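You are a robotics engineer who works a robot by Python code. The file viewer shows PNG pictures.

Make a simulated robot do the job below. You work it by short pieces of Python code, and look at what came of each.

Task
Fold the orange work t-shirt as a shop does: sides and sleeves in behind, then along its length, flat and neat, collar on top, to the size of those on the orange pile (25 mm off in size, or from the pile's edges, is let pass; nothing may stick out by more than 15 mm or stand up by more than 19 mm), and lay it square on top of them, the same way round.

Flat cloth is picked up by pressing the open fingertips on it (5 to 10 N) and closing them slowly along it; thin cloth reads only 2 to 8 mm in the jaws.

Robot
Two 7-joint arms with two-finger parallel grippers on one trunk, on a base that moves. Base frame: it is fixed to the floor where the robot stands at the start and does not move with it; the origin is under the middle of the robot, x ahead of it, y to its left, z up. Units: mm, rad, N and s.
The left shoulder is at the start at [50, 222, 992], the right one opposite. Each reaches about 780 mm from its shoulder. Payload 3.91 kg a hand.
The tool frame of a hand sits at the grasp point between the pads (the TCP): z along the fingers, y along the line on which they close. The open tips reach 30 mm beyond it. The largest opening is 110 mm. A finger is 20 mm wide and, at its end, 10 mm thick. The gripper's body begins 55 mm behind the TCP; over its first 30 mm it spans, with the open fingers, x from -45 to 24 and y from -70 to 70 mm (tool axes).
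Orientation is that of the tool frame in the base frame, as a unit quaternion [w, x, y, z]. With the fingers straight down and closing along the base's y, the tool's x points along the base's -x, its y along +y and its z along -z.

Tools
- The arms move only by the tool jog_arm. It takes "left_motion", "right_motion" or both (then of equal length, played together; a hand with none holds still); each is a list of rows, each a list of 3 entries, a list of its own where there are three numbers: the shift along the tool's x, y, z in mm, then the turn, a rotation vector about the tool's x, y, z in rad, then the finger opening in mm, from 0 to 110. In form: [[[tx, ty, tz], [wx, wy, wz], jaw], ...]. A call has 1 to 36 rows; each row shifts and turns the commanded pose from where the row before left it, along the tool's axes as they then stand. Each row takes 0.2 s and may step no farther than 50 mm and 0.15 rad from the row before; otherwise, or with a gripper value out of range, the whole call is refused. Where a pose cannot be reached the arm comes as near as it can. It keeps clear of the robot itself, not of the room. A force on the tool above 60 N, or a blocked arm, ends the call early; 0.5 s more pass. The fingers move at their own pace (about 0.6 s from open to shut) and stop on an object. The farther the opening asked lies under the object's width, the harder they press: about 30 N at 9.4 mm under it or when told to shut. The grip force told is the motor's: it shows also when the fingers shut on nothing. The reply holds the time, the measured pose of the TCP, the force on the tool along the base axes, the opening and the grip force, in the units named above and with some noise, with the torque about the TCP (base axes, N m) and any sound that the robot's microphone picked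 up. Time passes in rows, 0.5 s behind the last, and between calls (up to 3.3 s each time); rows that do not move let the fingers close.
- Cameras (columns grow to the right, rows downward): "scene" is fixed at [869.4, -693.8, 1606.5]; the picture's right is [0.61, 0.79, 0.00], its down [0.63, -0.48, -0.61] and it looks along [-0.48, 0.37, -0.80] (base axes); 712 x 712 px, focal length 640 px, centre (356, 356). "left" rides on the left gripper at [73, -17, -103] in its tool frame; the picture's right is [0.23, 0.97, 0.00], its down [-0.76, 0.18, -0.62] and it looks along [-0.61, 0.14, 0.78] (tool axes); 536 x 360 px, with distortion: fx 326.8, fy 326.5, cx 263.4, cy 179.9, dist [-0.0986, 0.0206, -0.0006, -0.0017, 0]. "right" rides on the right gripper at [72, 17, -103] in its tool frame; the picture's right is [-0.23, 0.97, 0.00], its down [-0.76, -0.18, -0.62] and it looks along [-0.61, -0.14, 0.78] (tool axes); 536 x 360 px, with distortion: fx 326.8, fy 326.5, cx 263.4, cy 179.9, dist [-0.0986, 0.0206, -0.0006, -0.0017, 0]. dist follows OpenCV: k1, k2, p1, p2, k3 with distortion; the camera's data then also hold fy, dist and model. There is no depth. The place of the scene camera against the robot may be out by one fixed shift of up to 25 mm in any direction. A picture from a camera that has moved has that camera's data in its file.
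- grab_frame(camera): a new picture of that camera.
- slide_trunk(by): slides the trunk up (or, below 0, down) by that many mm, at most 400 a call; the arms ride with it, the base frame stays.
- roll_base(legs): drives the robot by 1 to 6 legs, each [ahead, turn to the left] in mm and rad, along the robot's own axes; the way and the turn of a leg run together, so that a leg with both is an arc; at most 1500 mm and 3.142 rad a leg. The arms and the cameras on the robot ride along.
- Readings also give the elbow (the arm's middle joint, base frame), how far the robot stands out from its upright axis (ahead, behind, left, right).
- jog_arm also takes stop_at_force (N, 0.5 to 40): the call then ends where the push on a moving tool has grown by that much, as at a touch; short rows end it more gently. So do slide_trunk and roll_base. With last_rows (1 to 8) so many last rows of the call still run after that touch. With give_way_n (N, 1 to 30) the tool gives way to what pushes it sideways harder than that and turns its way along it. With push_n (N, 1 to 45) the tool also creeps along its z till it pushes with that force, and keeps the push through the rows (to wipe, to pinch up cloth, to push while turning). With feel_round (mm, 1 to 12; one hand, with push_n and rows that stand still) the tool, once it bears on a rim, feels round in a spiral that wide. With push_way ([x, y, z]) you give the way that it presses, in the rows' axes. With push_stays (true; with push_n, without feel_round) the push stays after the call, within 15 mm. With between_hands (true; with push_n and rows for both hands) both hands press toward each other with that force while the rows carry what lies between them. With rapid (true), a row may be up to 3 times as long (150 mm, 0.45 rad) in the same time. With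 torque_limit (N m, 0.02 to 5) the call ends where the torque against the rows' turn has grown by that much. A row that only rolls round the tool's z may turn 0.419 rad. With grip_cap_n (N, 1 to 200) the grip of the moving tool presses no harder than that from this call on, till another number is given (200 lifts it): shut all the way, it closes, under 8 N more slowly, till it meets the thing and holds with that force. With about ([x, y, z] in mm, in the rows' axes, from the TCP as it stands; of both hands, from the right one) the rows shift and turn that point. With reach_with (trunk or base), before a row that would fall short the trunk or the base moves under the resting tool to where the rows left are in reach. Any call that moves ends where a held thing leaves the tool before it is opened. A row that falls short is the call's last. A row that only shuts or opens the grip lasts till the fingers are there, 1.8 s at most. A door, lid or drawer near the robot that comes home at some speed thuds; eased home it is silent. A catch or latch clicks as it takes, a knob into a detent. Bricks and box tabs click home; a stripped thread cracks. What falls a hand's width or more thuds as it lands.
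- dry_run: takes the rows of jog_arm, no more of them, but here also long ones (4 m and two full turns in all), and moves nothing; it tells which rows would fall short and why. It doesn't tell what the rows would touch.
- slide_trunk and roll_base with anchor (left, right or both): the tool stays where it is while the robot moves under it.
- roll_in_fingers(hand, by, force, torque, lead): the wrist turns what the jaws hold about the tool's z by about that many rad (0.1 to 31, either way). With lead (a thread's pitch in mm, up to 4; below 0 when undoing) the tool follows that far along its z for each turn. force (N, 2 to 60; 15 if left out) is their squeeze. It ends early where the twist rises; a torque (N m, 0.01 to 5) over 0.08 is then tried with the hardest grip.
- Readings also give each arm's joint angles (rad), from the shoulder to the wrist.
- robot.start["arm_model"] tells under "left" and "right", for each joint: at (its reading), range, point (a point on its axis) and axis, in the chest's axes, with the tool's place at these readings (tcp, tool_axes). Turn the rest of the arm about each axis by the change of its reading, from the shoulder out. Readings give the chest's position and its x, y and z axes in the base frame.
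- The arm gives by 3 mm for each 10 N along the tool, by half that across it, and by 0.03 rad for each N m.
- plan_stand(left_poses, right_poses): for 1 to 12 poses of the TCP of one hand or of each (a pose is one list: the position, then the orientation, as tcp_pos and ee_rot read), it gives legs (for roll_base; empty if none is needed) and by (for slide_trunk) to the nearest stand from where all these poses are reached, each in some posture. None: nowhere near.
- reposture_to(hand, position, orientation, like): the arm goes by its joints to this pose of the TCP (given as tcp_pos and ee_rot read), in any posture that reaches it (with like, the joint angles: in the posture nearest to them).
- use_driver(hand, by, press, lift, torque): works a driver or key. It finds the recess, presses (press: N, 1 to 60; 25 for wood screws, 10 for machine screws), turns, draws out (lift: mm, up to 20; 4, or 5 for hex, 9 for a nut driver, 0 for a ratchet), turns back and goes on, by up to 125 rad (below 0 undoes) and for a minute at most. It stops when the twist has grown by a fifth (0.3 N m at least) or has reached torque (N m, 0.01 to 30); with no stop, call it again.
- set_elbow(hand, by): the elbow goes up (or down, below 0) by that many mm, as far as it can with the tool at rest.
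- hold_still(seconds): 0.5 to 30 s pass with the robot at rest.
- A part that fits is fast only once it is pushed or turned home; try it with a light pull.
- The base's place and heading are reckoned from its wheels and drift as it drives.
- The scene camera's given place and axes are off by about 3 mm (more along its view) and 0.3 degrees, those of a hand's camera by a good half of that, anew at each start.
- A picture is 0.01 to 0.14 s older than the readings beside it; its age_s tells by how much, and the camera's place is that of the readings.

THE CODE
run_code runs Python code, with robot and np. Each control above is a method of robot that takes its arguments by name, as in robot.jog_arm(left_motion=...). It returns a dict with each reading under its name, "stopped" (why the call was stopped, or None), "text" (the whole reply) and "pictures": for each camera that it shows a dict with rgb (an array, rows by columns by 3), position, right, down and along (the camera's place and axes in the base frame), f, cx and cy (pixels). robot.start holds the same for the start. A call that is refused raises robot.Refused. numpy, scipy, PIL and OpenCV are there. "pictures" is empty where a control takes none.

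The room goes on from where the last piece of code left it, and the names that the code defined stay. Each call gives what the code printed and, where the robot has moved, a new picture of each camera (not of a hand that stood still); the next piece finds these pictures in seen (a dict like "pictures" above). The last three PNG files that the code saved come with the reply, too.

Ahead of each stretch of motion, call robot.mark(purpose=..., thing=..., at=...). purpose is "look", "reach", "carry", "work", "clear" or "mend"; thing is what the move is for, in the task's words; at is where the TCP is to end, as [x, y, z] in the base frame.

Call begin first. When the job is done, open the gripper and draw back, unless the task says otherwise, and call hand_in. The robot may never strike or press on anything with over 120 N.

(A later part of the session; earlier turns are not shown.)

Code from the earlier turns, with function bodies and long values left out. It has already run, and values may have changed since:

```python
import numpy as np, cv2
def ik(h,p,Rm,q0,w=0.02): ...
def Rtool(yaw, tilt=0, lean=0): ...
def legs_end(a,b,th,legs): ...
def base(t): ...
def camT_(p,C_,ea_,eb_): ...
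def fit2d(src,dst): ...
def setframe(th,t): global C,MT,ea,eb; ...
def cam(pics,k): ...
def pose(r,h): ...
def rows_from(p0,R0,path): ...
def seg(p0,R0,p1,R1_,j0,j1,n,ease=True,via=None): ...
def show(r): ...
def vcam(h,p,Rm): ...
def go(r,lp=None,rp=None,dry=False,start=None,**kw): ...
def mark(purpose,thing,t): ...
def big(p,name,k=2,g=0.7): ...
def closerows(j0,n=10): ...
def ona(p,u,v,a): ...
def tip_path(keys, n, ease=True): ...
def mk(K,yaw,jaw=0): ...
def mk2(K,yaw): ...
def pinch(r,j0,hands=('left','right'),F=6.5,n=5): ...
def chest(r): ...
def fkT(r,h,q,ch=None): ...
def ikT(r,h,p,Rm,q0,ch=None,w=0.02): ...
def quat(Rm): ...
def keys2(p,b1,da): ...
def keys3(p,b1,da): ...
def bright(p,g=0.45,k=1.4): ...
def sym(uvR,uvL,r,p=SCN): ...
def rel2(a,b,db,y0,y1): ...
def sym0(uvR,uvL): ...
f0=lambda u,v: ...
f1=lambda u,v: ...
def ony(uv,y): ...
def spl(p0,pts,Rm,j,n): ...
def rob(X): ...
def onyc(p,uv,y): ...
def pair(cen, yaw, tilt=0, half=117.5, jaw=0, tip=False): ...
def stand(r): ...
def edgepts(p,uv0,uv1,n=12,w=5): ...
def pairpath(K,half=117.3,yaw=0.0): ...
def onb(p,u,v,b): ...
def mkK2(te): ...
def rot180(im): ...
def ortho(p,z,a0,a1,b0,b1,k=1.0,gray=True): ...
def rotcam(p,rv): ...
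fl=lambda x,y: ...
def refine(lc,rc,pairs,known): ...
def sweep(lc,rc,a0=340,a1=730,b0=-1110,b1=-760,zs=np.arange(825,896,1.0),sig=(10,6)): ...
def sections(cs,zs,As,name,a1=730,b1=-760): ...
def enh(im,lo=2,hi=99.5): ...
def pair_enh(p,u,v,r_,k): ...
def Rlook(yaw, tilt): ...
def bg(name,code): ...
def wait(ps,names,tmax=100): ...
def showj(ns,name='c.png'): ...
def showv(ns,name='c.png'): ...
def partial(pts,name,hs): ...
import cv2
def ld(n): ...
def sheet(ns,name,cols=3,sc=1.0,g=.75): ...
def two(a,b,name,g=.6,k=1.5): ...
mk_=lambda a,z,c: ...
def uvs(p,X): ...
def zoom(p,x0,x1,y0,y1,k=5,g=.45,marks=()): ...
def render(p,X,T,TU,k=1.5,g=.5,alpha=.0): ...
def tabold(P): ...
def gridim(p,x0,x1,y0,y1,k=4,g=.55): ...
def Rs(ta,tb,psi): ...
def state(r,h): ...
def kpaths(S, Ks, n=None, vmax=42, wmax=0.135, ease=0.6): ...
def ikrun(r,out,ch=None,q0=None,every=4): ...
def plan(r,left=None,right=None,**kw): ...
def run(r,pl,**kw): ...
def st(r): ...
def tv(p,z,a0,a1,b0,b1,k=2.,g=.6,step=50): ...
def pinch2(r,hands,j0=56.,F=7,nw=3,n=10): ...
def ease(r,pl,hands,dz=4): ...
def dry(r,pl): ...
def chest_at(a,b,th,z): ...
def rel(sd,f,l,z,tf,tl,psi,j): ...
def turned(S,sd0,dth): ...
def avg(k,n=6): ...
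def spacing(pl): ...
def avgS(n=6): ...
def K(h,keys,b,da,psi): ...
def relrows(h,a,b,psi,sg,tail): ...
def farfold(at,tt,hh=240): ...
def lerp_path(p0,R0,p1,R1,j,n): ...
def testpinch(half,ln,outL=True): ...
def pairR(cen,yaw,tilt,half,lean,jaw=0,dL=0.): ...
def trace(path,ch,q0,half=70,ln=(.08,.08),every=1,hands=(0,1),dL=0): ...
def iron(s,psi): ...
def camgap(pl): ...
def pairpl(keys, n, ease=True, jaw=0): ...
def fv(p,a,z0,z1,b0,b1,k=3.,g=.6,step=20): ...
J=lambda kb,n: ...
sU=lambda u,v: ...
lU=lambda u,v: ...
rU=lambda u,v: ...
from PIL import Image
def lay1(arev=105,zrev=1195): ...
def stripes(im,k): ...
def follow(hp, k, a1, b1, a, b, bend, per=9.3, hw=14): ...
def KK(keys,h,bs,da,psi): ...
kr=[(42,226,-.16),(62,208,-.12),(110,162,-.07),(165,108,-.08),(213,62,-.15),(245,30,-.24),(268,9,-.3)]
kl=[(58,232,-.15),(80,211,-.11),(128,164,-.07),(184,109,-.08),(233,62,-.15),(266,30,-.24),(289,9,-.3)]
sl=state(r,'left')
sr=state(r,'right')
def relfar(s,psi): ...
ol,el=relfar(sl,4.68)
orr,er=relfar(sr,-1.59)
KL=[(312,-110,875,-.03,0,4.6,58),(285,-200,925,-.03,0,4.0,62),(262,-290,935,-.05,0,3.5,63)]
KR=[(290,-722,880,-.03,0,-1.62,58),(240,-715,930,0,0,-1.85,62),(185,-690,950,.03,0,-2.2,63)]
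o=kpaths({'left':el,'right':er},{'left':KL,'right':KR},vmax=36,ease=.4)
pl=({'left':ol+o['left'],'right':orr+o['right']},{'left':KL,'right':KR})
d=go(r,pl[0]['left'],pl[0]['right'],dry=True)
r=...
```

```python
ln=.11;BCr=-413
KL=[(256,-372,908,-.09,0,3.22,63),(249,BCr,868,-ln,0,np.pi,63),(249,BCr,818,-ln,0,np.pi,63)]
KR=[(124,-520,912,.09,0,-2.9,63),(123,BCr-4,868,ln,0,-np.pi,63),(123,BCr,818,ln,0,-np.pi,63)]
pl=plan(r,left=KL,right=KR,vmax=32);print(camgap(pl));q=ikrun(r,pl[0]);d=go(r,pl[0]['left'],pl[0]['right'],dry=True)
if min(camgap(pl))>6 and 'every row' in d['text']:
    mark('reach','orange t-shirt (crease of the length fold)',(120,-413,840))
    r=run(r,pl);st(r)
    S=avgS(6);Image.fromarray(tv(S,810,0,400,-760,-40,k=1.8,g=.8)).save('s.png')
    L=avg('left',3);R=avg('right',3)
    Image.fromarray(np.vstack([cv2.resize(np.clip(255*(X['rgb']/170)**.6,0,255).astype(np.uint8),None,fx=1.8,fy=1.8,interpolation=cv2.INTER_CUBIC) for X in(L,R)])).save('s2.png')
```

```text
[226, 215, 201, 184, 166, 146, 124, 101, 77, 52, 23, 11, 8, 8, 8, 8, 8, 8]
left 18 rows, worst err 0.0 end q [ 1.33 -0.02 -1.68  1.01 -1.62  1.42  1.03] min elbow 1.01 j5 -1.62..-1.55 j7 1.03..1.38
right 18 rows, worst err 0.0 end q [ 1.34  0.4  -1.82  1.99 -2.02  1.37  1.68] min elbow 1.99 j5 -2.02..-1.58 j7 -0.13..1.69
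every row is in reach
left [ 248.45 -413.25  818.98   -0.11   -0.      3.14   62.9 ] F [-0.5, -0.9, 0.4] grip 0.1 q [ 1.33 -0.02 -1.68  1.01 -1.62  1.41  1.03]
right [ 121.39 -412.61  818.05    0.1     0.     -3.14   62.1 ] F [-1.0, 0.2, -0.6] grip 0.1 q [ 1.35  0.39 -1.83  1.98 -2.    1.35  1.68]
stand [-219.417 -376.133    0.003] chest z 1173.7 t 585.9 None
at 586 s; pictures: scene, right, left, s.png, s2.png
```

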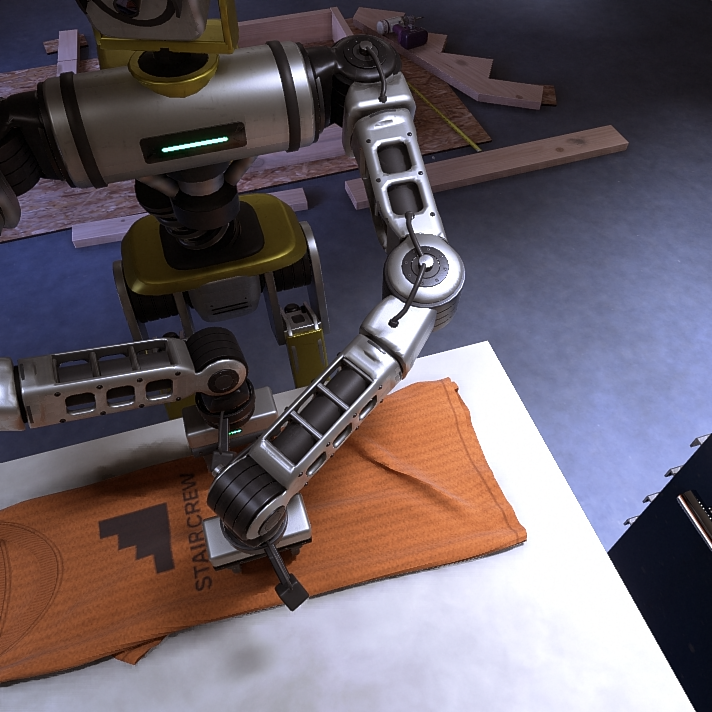

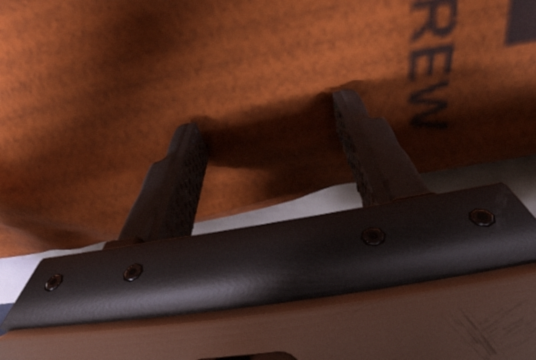

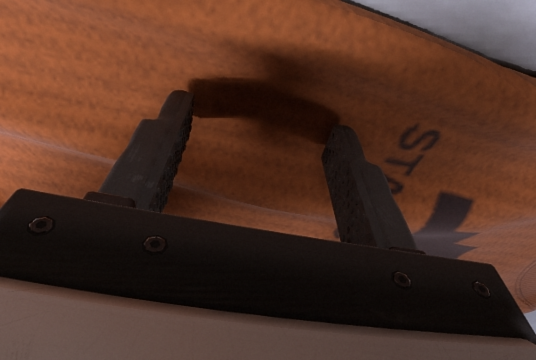

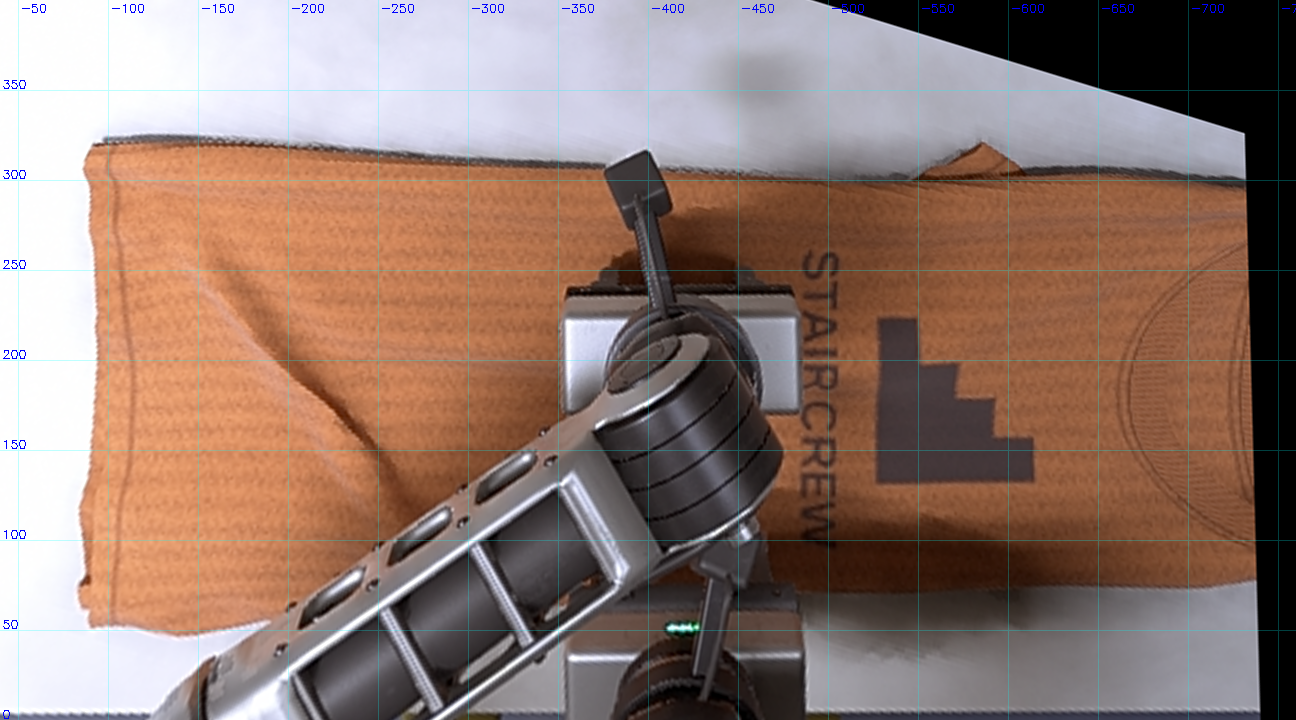

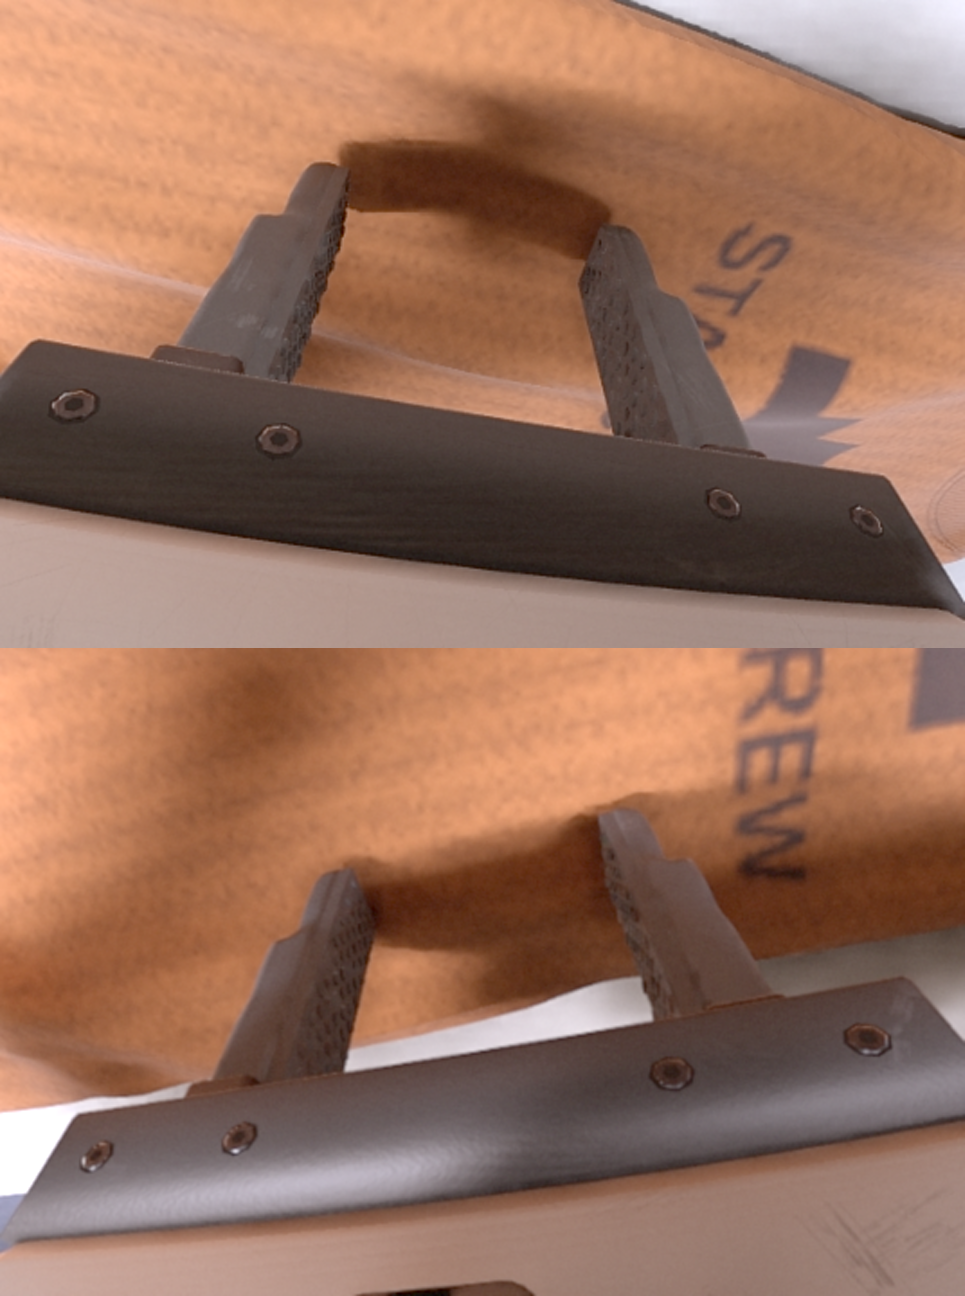

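```python
Z=[[0,0,0],[0,0,0],63.]
lr=[[[.5,0,4.5],[0,0,0],63.]]*2+[Z]*4+[[[1.5,0,-.15],[0,0,0],63.]]+[[[3.5,0,-.4],[0,0,0],63.]]*3+[Z]
rr=[[[-.5,0,4.5],[0,0,0],63.]]*2+[Z]*4+[[[-1,0,-.1],[0,0,0],63.]]+[[[-1.7,0,-.2],[0,0,0],63.]]*3+[Z]
mark('work','length fold of the t-shirt (smooth and pinch the crease)',(114,-413,835))
r=robot.jog_arm(left_motion=lr,right_motion=rr,push_n=8);st(r)
S=avgS(6);Image.fromarray(tv(S,810,0,400,-760,-40,k=1.8,g=.8)).save('s.png')
L=avg('left',3);R=avg('right',3)
Image.fromarray(np.vstack([cv2.resize(np.clip(255*(X['rgb']/170)**.6,0,255).astype(np.uint8),None,fx=1.8,fy=1.8,interpolation=cv2.INTER_CUBIC) for X in(L,R)])).save('s2.png')
```

```text
left [ 257.9  -413.69  804.     -0.12   -0.      3.14   62.9 ] F [-3.2, 2.7, 6.6] grip 0.0 q [ 1.3  -0.07 -1.68  0.89 -1.63  1.4   0.96]
right [ 117.98 -412.15  805.58    0.11    0.01   -3.13   62.1 ] F [3.0, -1.8, 8.0] grip 0.1 q [ 1.32  0.39 -1.85  1.98 -2.05  1.34  1.69]
stand [-219.417 -376.133    0.003] chest z 1173.7 t 588.5 None
at 589 s; pictures: scene, right, left, s.png, s2.png
```

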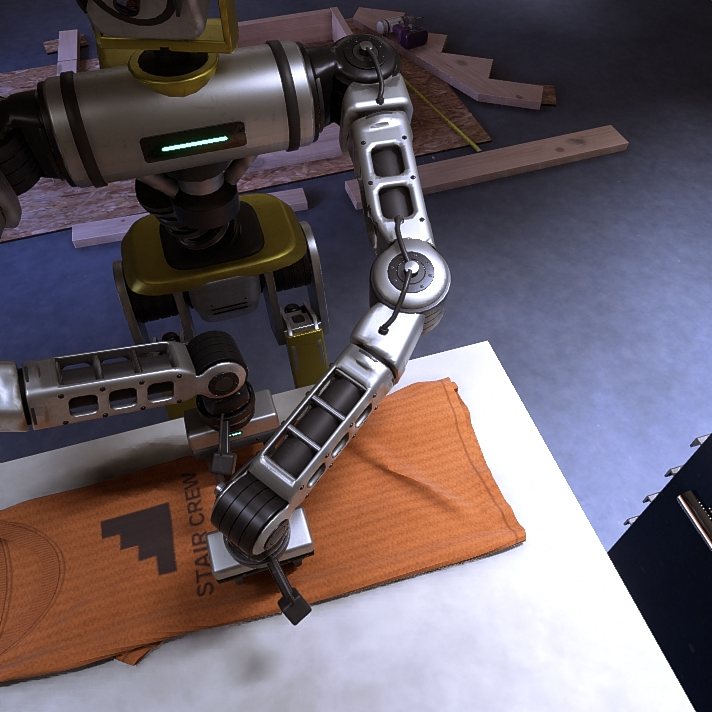

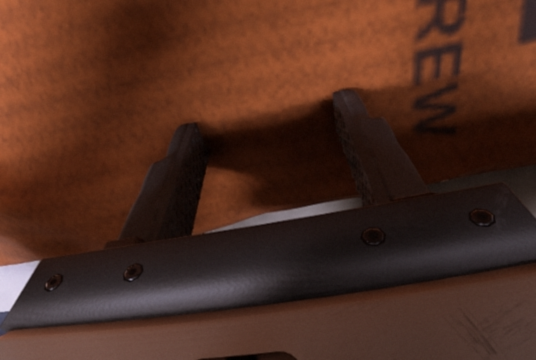

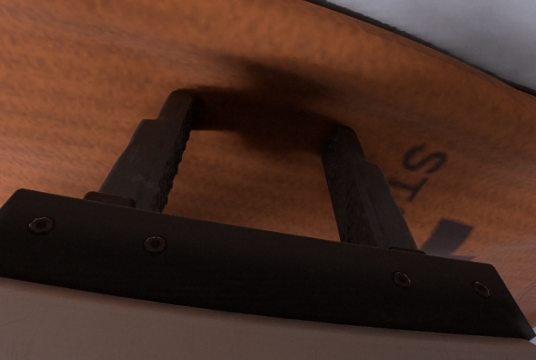

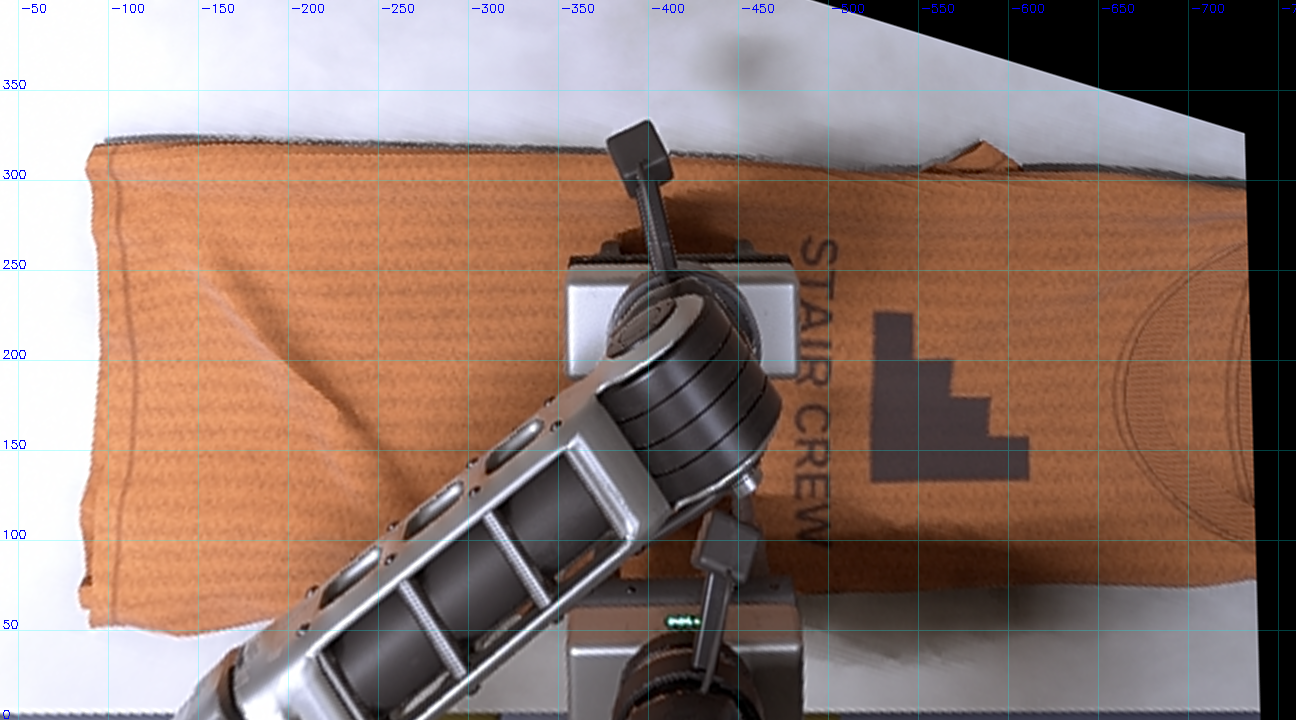

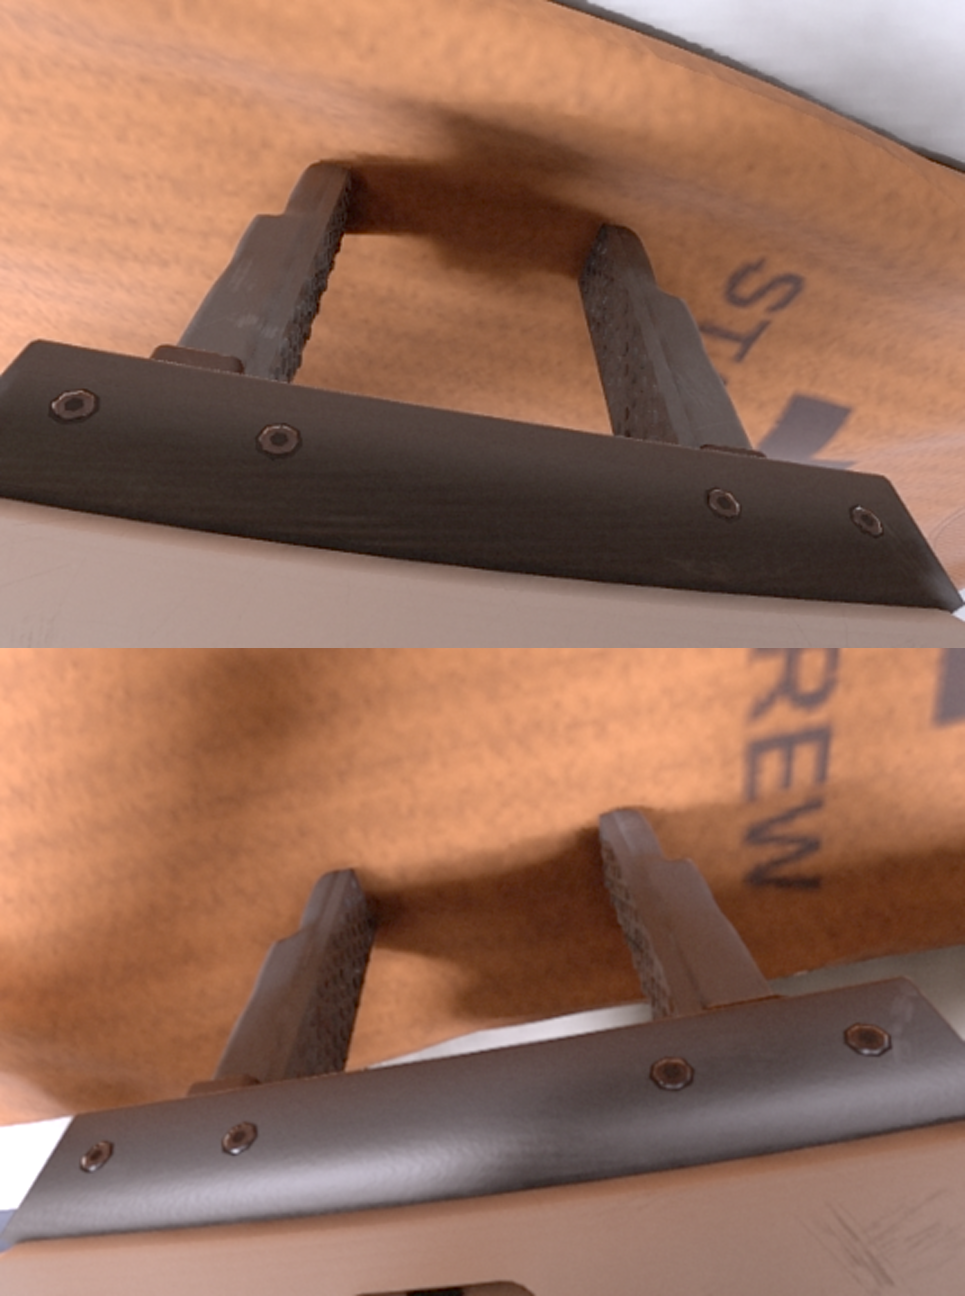

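```python
rows=closerows(63,8)
r=robot.jog_arm(left_motion=rows,right_motion=rows,push_n=8);st(r)
S=avgS(6);Image.fromarray(tv(S,810,0,400,-760,-40,k=1.8,g=.8)).save('s.png')
L=avg('left',3);R=avg('right',3)
Image.fromarray(np.vstack([cv2.resize(np.clip(255*(X['rgb']/170)**.6,0,255).astype(np.uint8),None,fx=1.8,fy=1.8,interpolation=cv2.INTER_CUBIC) for X in(L,R)])).save('s2.png')
```

```text
left [ 258.51 -413.75  804.08   -0.11   -0.      3.14    6.7 ] F [-2.2, 0.6, 9.2] grip 26.3 q [ 1.3  -0.06 -1.68  0.9  -1.63  1.39  0.97]
right [ 116.64 -412.    806.08    0.11    0.     -3.14    7.8 ] F [2.9, -0.2, 7.0] grip 18.2 q [ 1.32  0.39 -1.85  1.98 -2.05  1.34  1.7 ]
stand [-219.417 -376.133    0.003] chest z 1173.7 t 592.3 None
at 592 s; pictures: scene, right, left, s.png, s2.png
```

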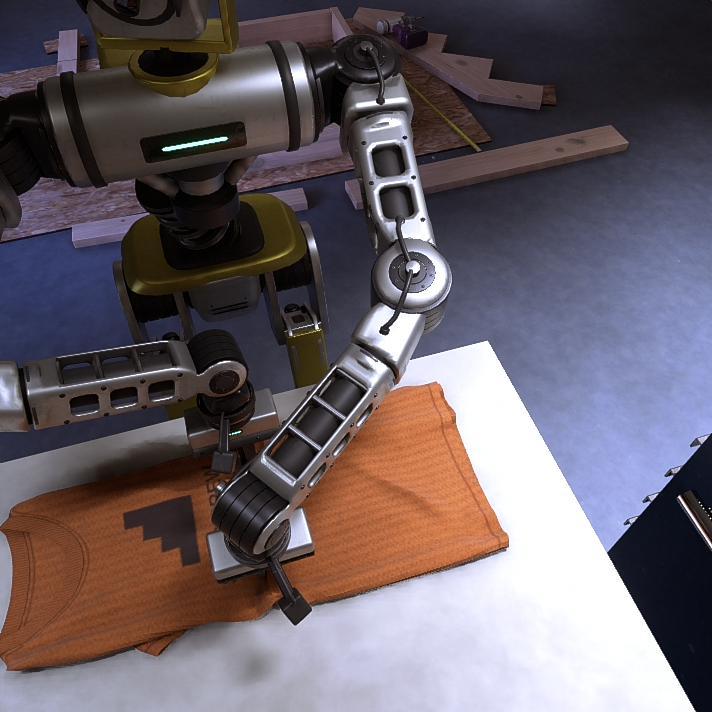

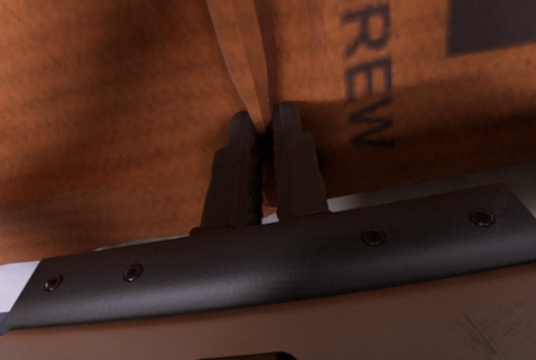

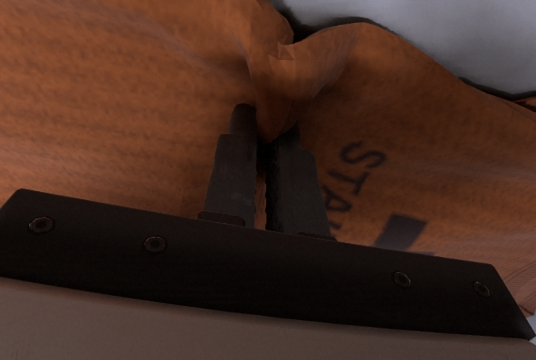

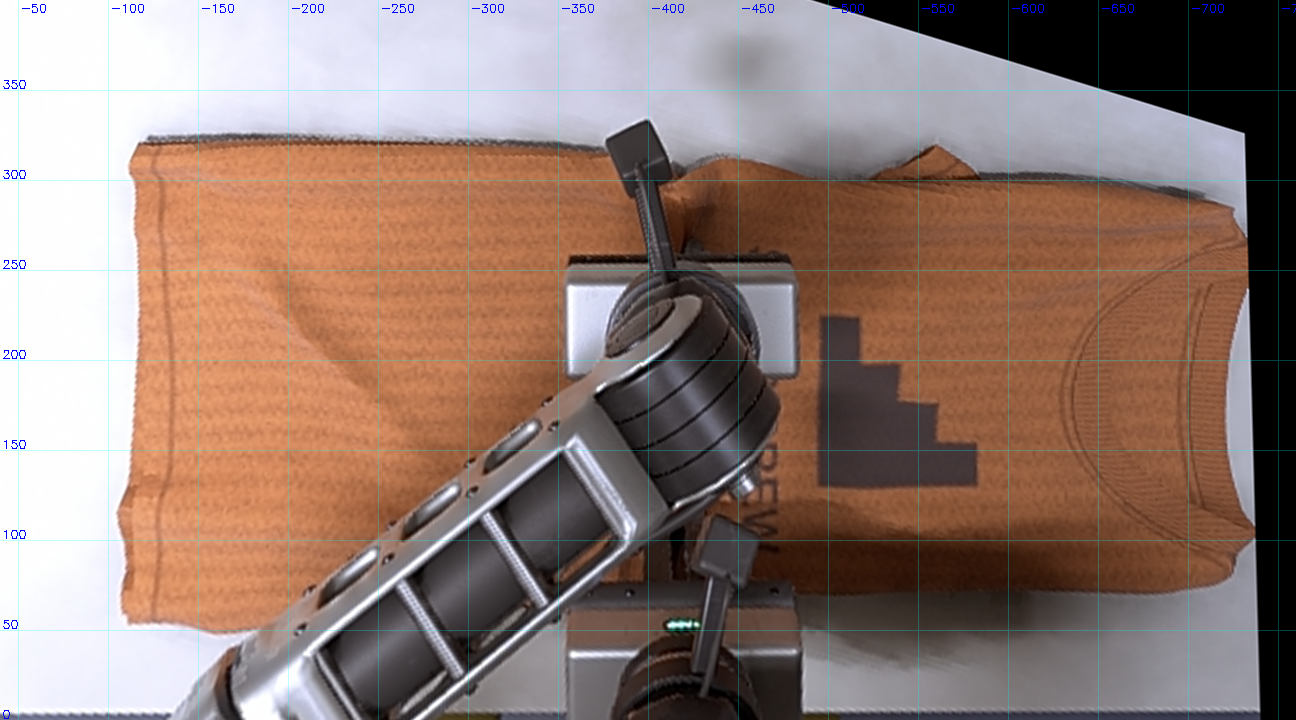

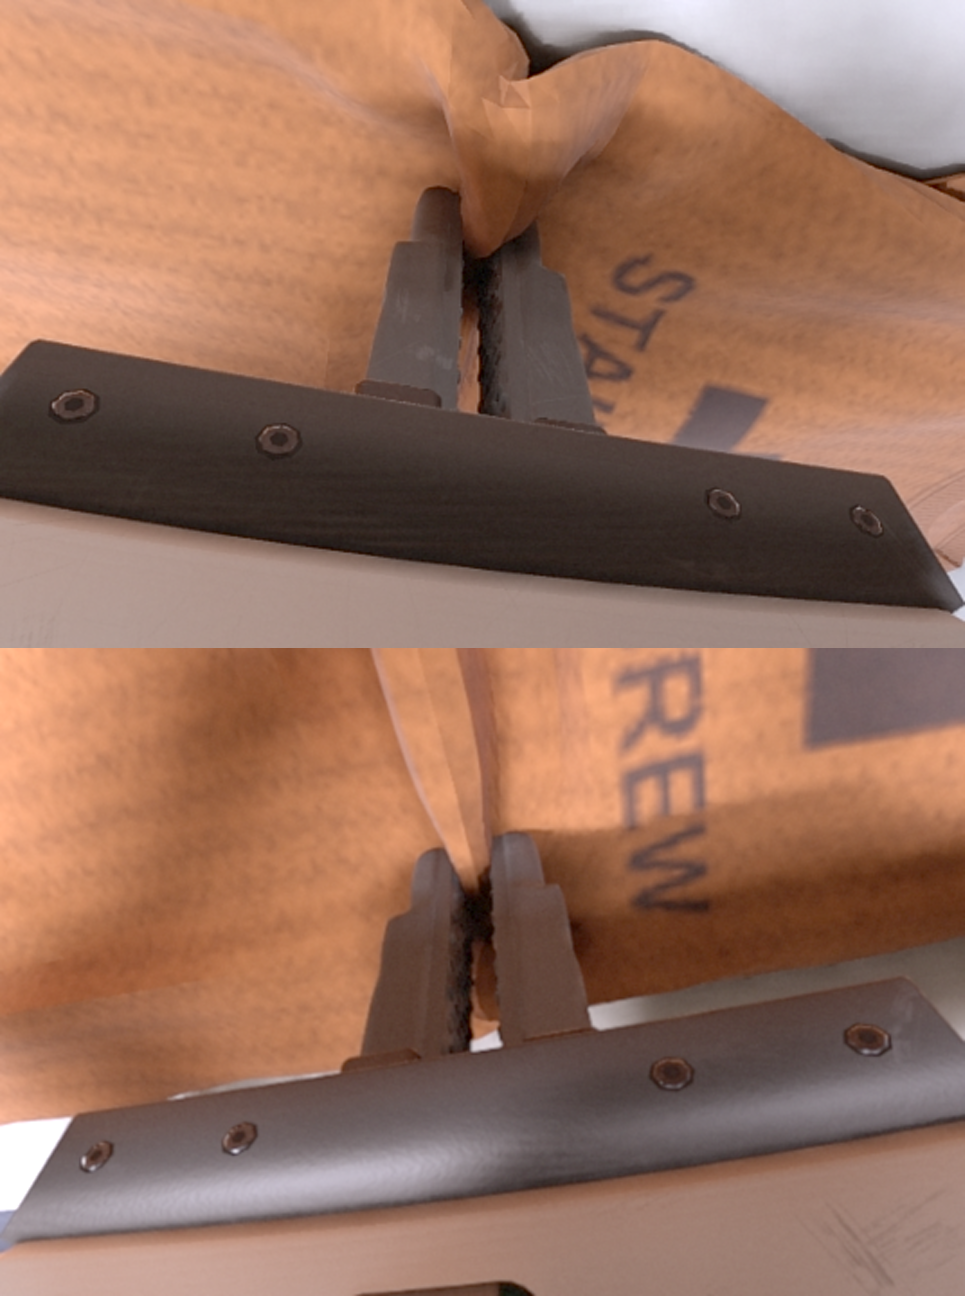

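```python
pl=plan(r,left=[(259.5,-413.3,885,-ln,0,np.pi,0)],right=[(116,-412.6,886,ln,0,-np.pi,0)],vmax=16)
pl=ease(r,pl,('left','right'))
mark('work','length fold of the t-shirt (lift by the crease)',(113,-413,1205))
r=run(r,pl);st(r)
L=avg('left',3);R=avg('right',3)
Image.fromarray(np.vstack([cv2.resize(np.clip(255*(X['rgb']/170)**.6,0,255).astype(np.uint8),None,fx=1.8,fy=1.8,interpolation=cv2.INTER_CUBIC) for X in(L,R)])).save('s2.png')
S=avgS(4);Image.fromarray(cv2.resize(np.clip(255*(S['rgb']/200)**.6,0,255).astype(np.uint8)[350:712,0:540],None,fx=2.4,fy=2.4,interpolation=cv2.INTER_CUBIC)).save('s.png')
```

```text
left [ 259.85 -412.6   881.1    -0.12   -0.      3.14    6.4 ] F [-1.5, 0.6, -1.8] grip 24.9 q [ 1.44 -0.01 -1.62  1.03 -1.56  1.52  1.03]
right [ 115.61 -413.29  881.26    0.1    -0.     -3.14    7.5 ] F [2.9, -0.9, -3.2] grip 16.2 q [ 1.45  0.42 -1.72  2.09 -1.87  1.47  1.71]
stand [-219.417 -376.133    0.003] chest z 1173.7 t 594.8 None
at 595 s; pictures: scene, right, left, s2.png, s.png
```

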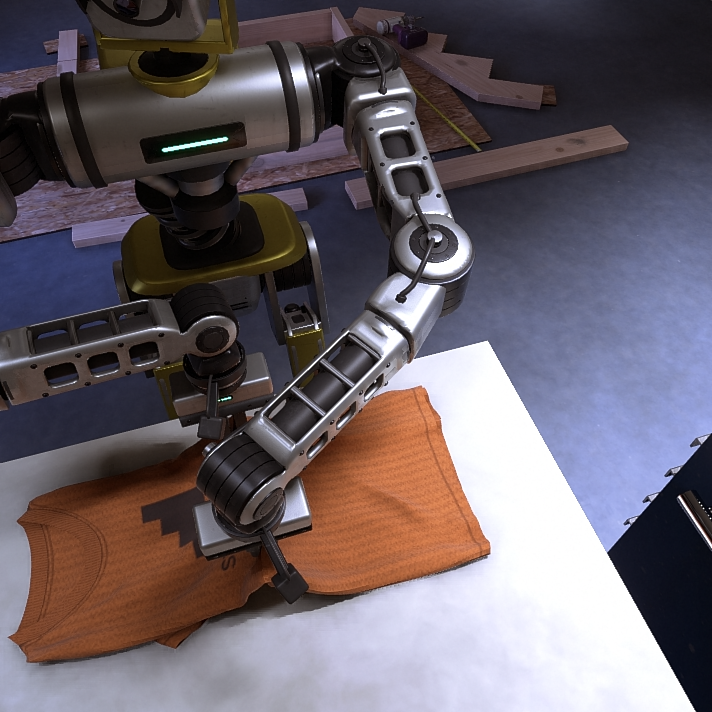

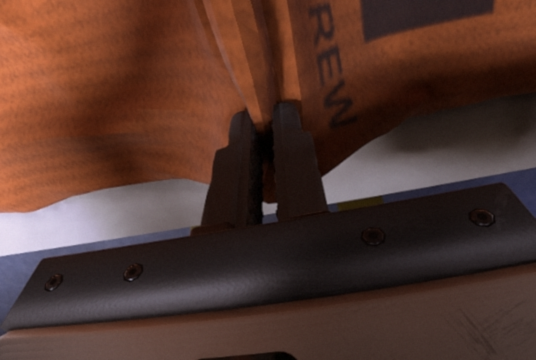

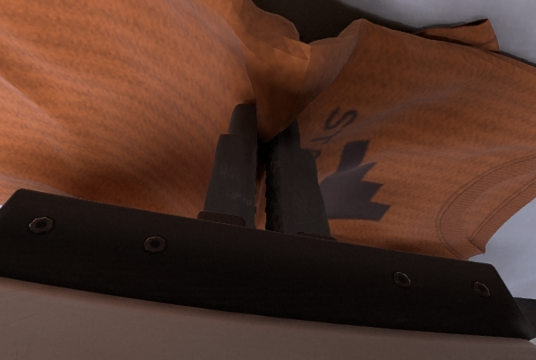

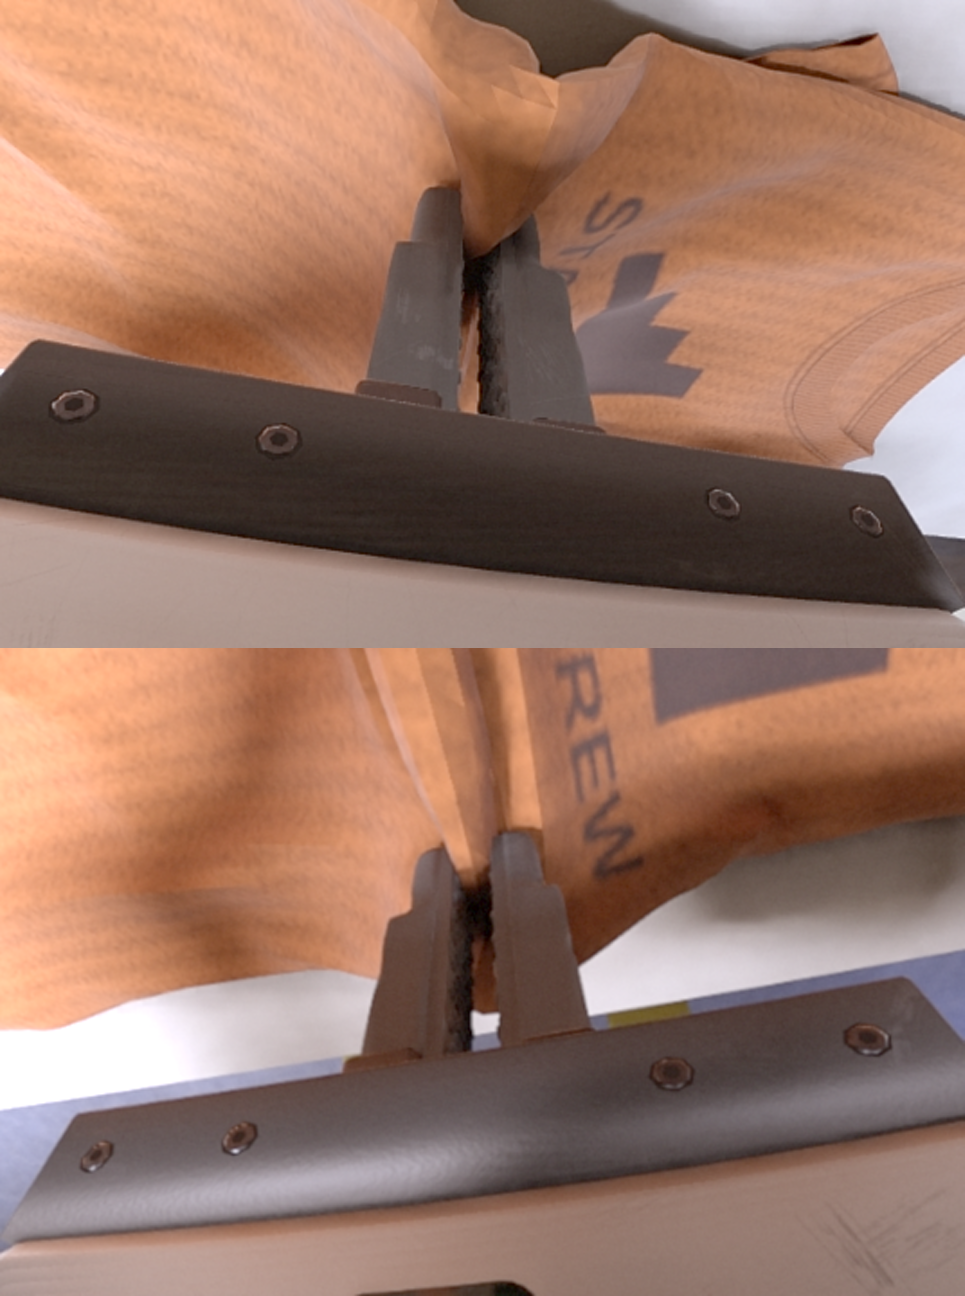

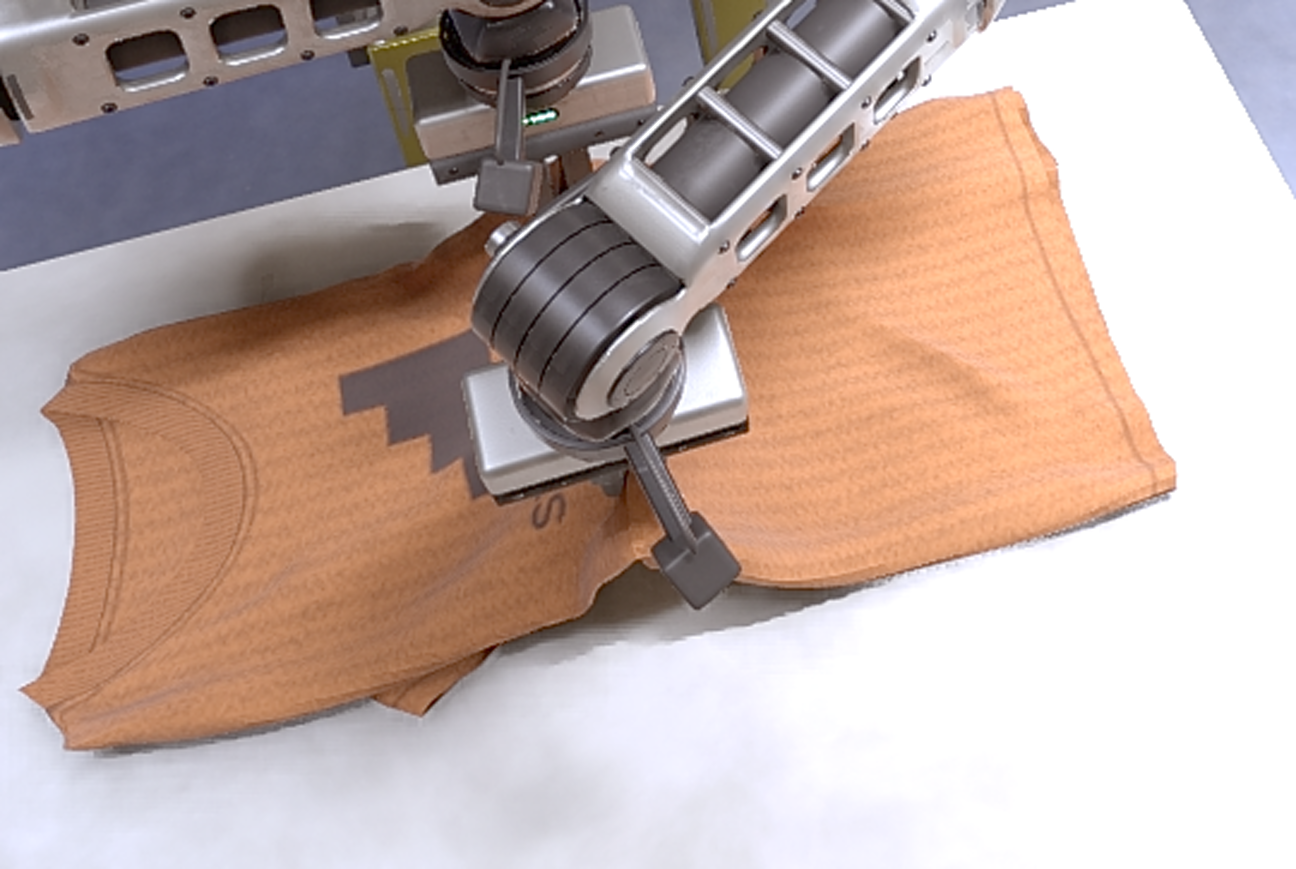

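```python
HALF=72.;LN=(.115,.105);y0=-np.pi/2
pl=pairpl([(187.7,-413,881,0,y0,0),(186,-413.5,1000,0,y0,0),(180,-414,1175,0,y0,0)],16)
print(np.round(pl[0]['left'][0][0],1),np.round(pose(r,'left')[0],1),np.round(pl[0]['right'][0][0],1),np.round(pose(r,'right')[0],1));q=ikrun(r,pl[0]);print(camgap(pl));d=go(r,pl[0]['left'],pl[0]['right'],dry=True)
if 'every row' in d['text']:
    r=run(r,pl);st(r)
    S=avgS(4);Image.fromarray(cv2.resize(np.clip(255*(S['rgb']/200)**.6,0,255).astype(np.uint8)[330:712,60:480],None,fx=3,fy=3,interpolation=cv2.INTER_CUBIC)).save('s.png')
    L=avg('left',3);R=avg('right',3)
    Image.fromarray(np.vstack([cv2.resize(np.clip(255*(X['rgb']/170)**.6,0,255).astype(np.uint8),None,fx=1.8,fy=1.8,interpolation=cv2.INTER_CUBIC) for X in(L,R)])).save('s2.png')
```

```text
[ 263.1 -413.1  921.6] [ 263.3 -412.6  910.9] [ 112.5 -413.1  921.7] [ 112.5 -413.3  911.1]
left 16 rows, worst err 0.0 end q [ 1.98 -0.14 -1.44  0.71 -1.25  1.99  0.94] min elbow 0.71 j5 -1.55..-1.25 j7 0.94..1.07
right 16 rows, worst err 0.0 end q [ 1.97  0.36 -1.23  1.85 -1.15  1.9   1.62] min elbow 1.85 j5 -1.84..-1.15 j7 1.62..1.71
[26, 26, 26, 26, 26, 26, 26, 26, 26, 26, 26, 26, 26, 26, 26, 26]
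every row is in reach
left [ 252.54 -414.73 1175.1    -0.12   -0.      3.14    6.4 ] F [-3.7, 0.0, -0.9] grip 24.8 q [ 2.02 -0.14 -1.56  0.7  -1.13  1.94  0.92]
right [ 107.64 -413.15 1174.86    0.1    -0.     -3.14    7.5 ] F [2.2, -0.2, -1.4] grip 17.1 q [ 2.13  0.39 -1.4   1.85 -1.06  1.76  1.55]
stand [-219.417 -376.133    0.003] chest z 1174.2 t 598.8 None
at 600 s; pictures: scene, right, left, s.png, s2.png
```

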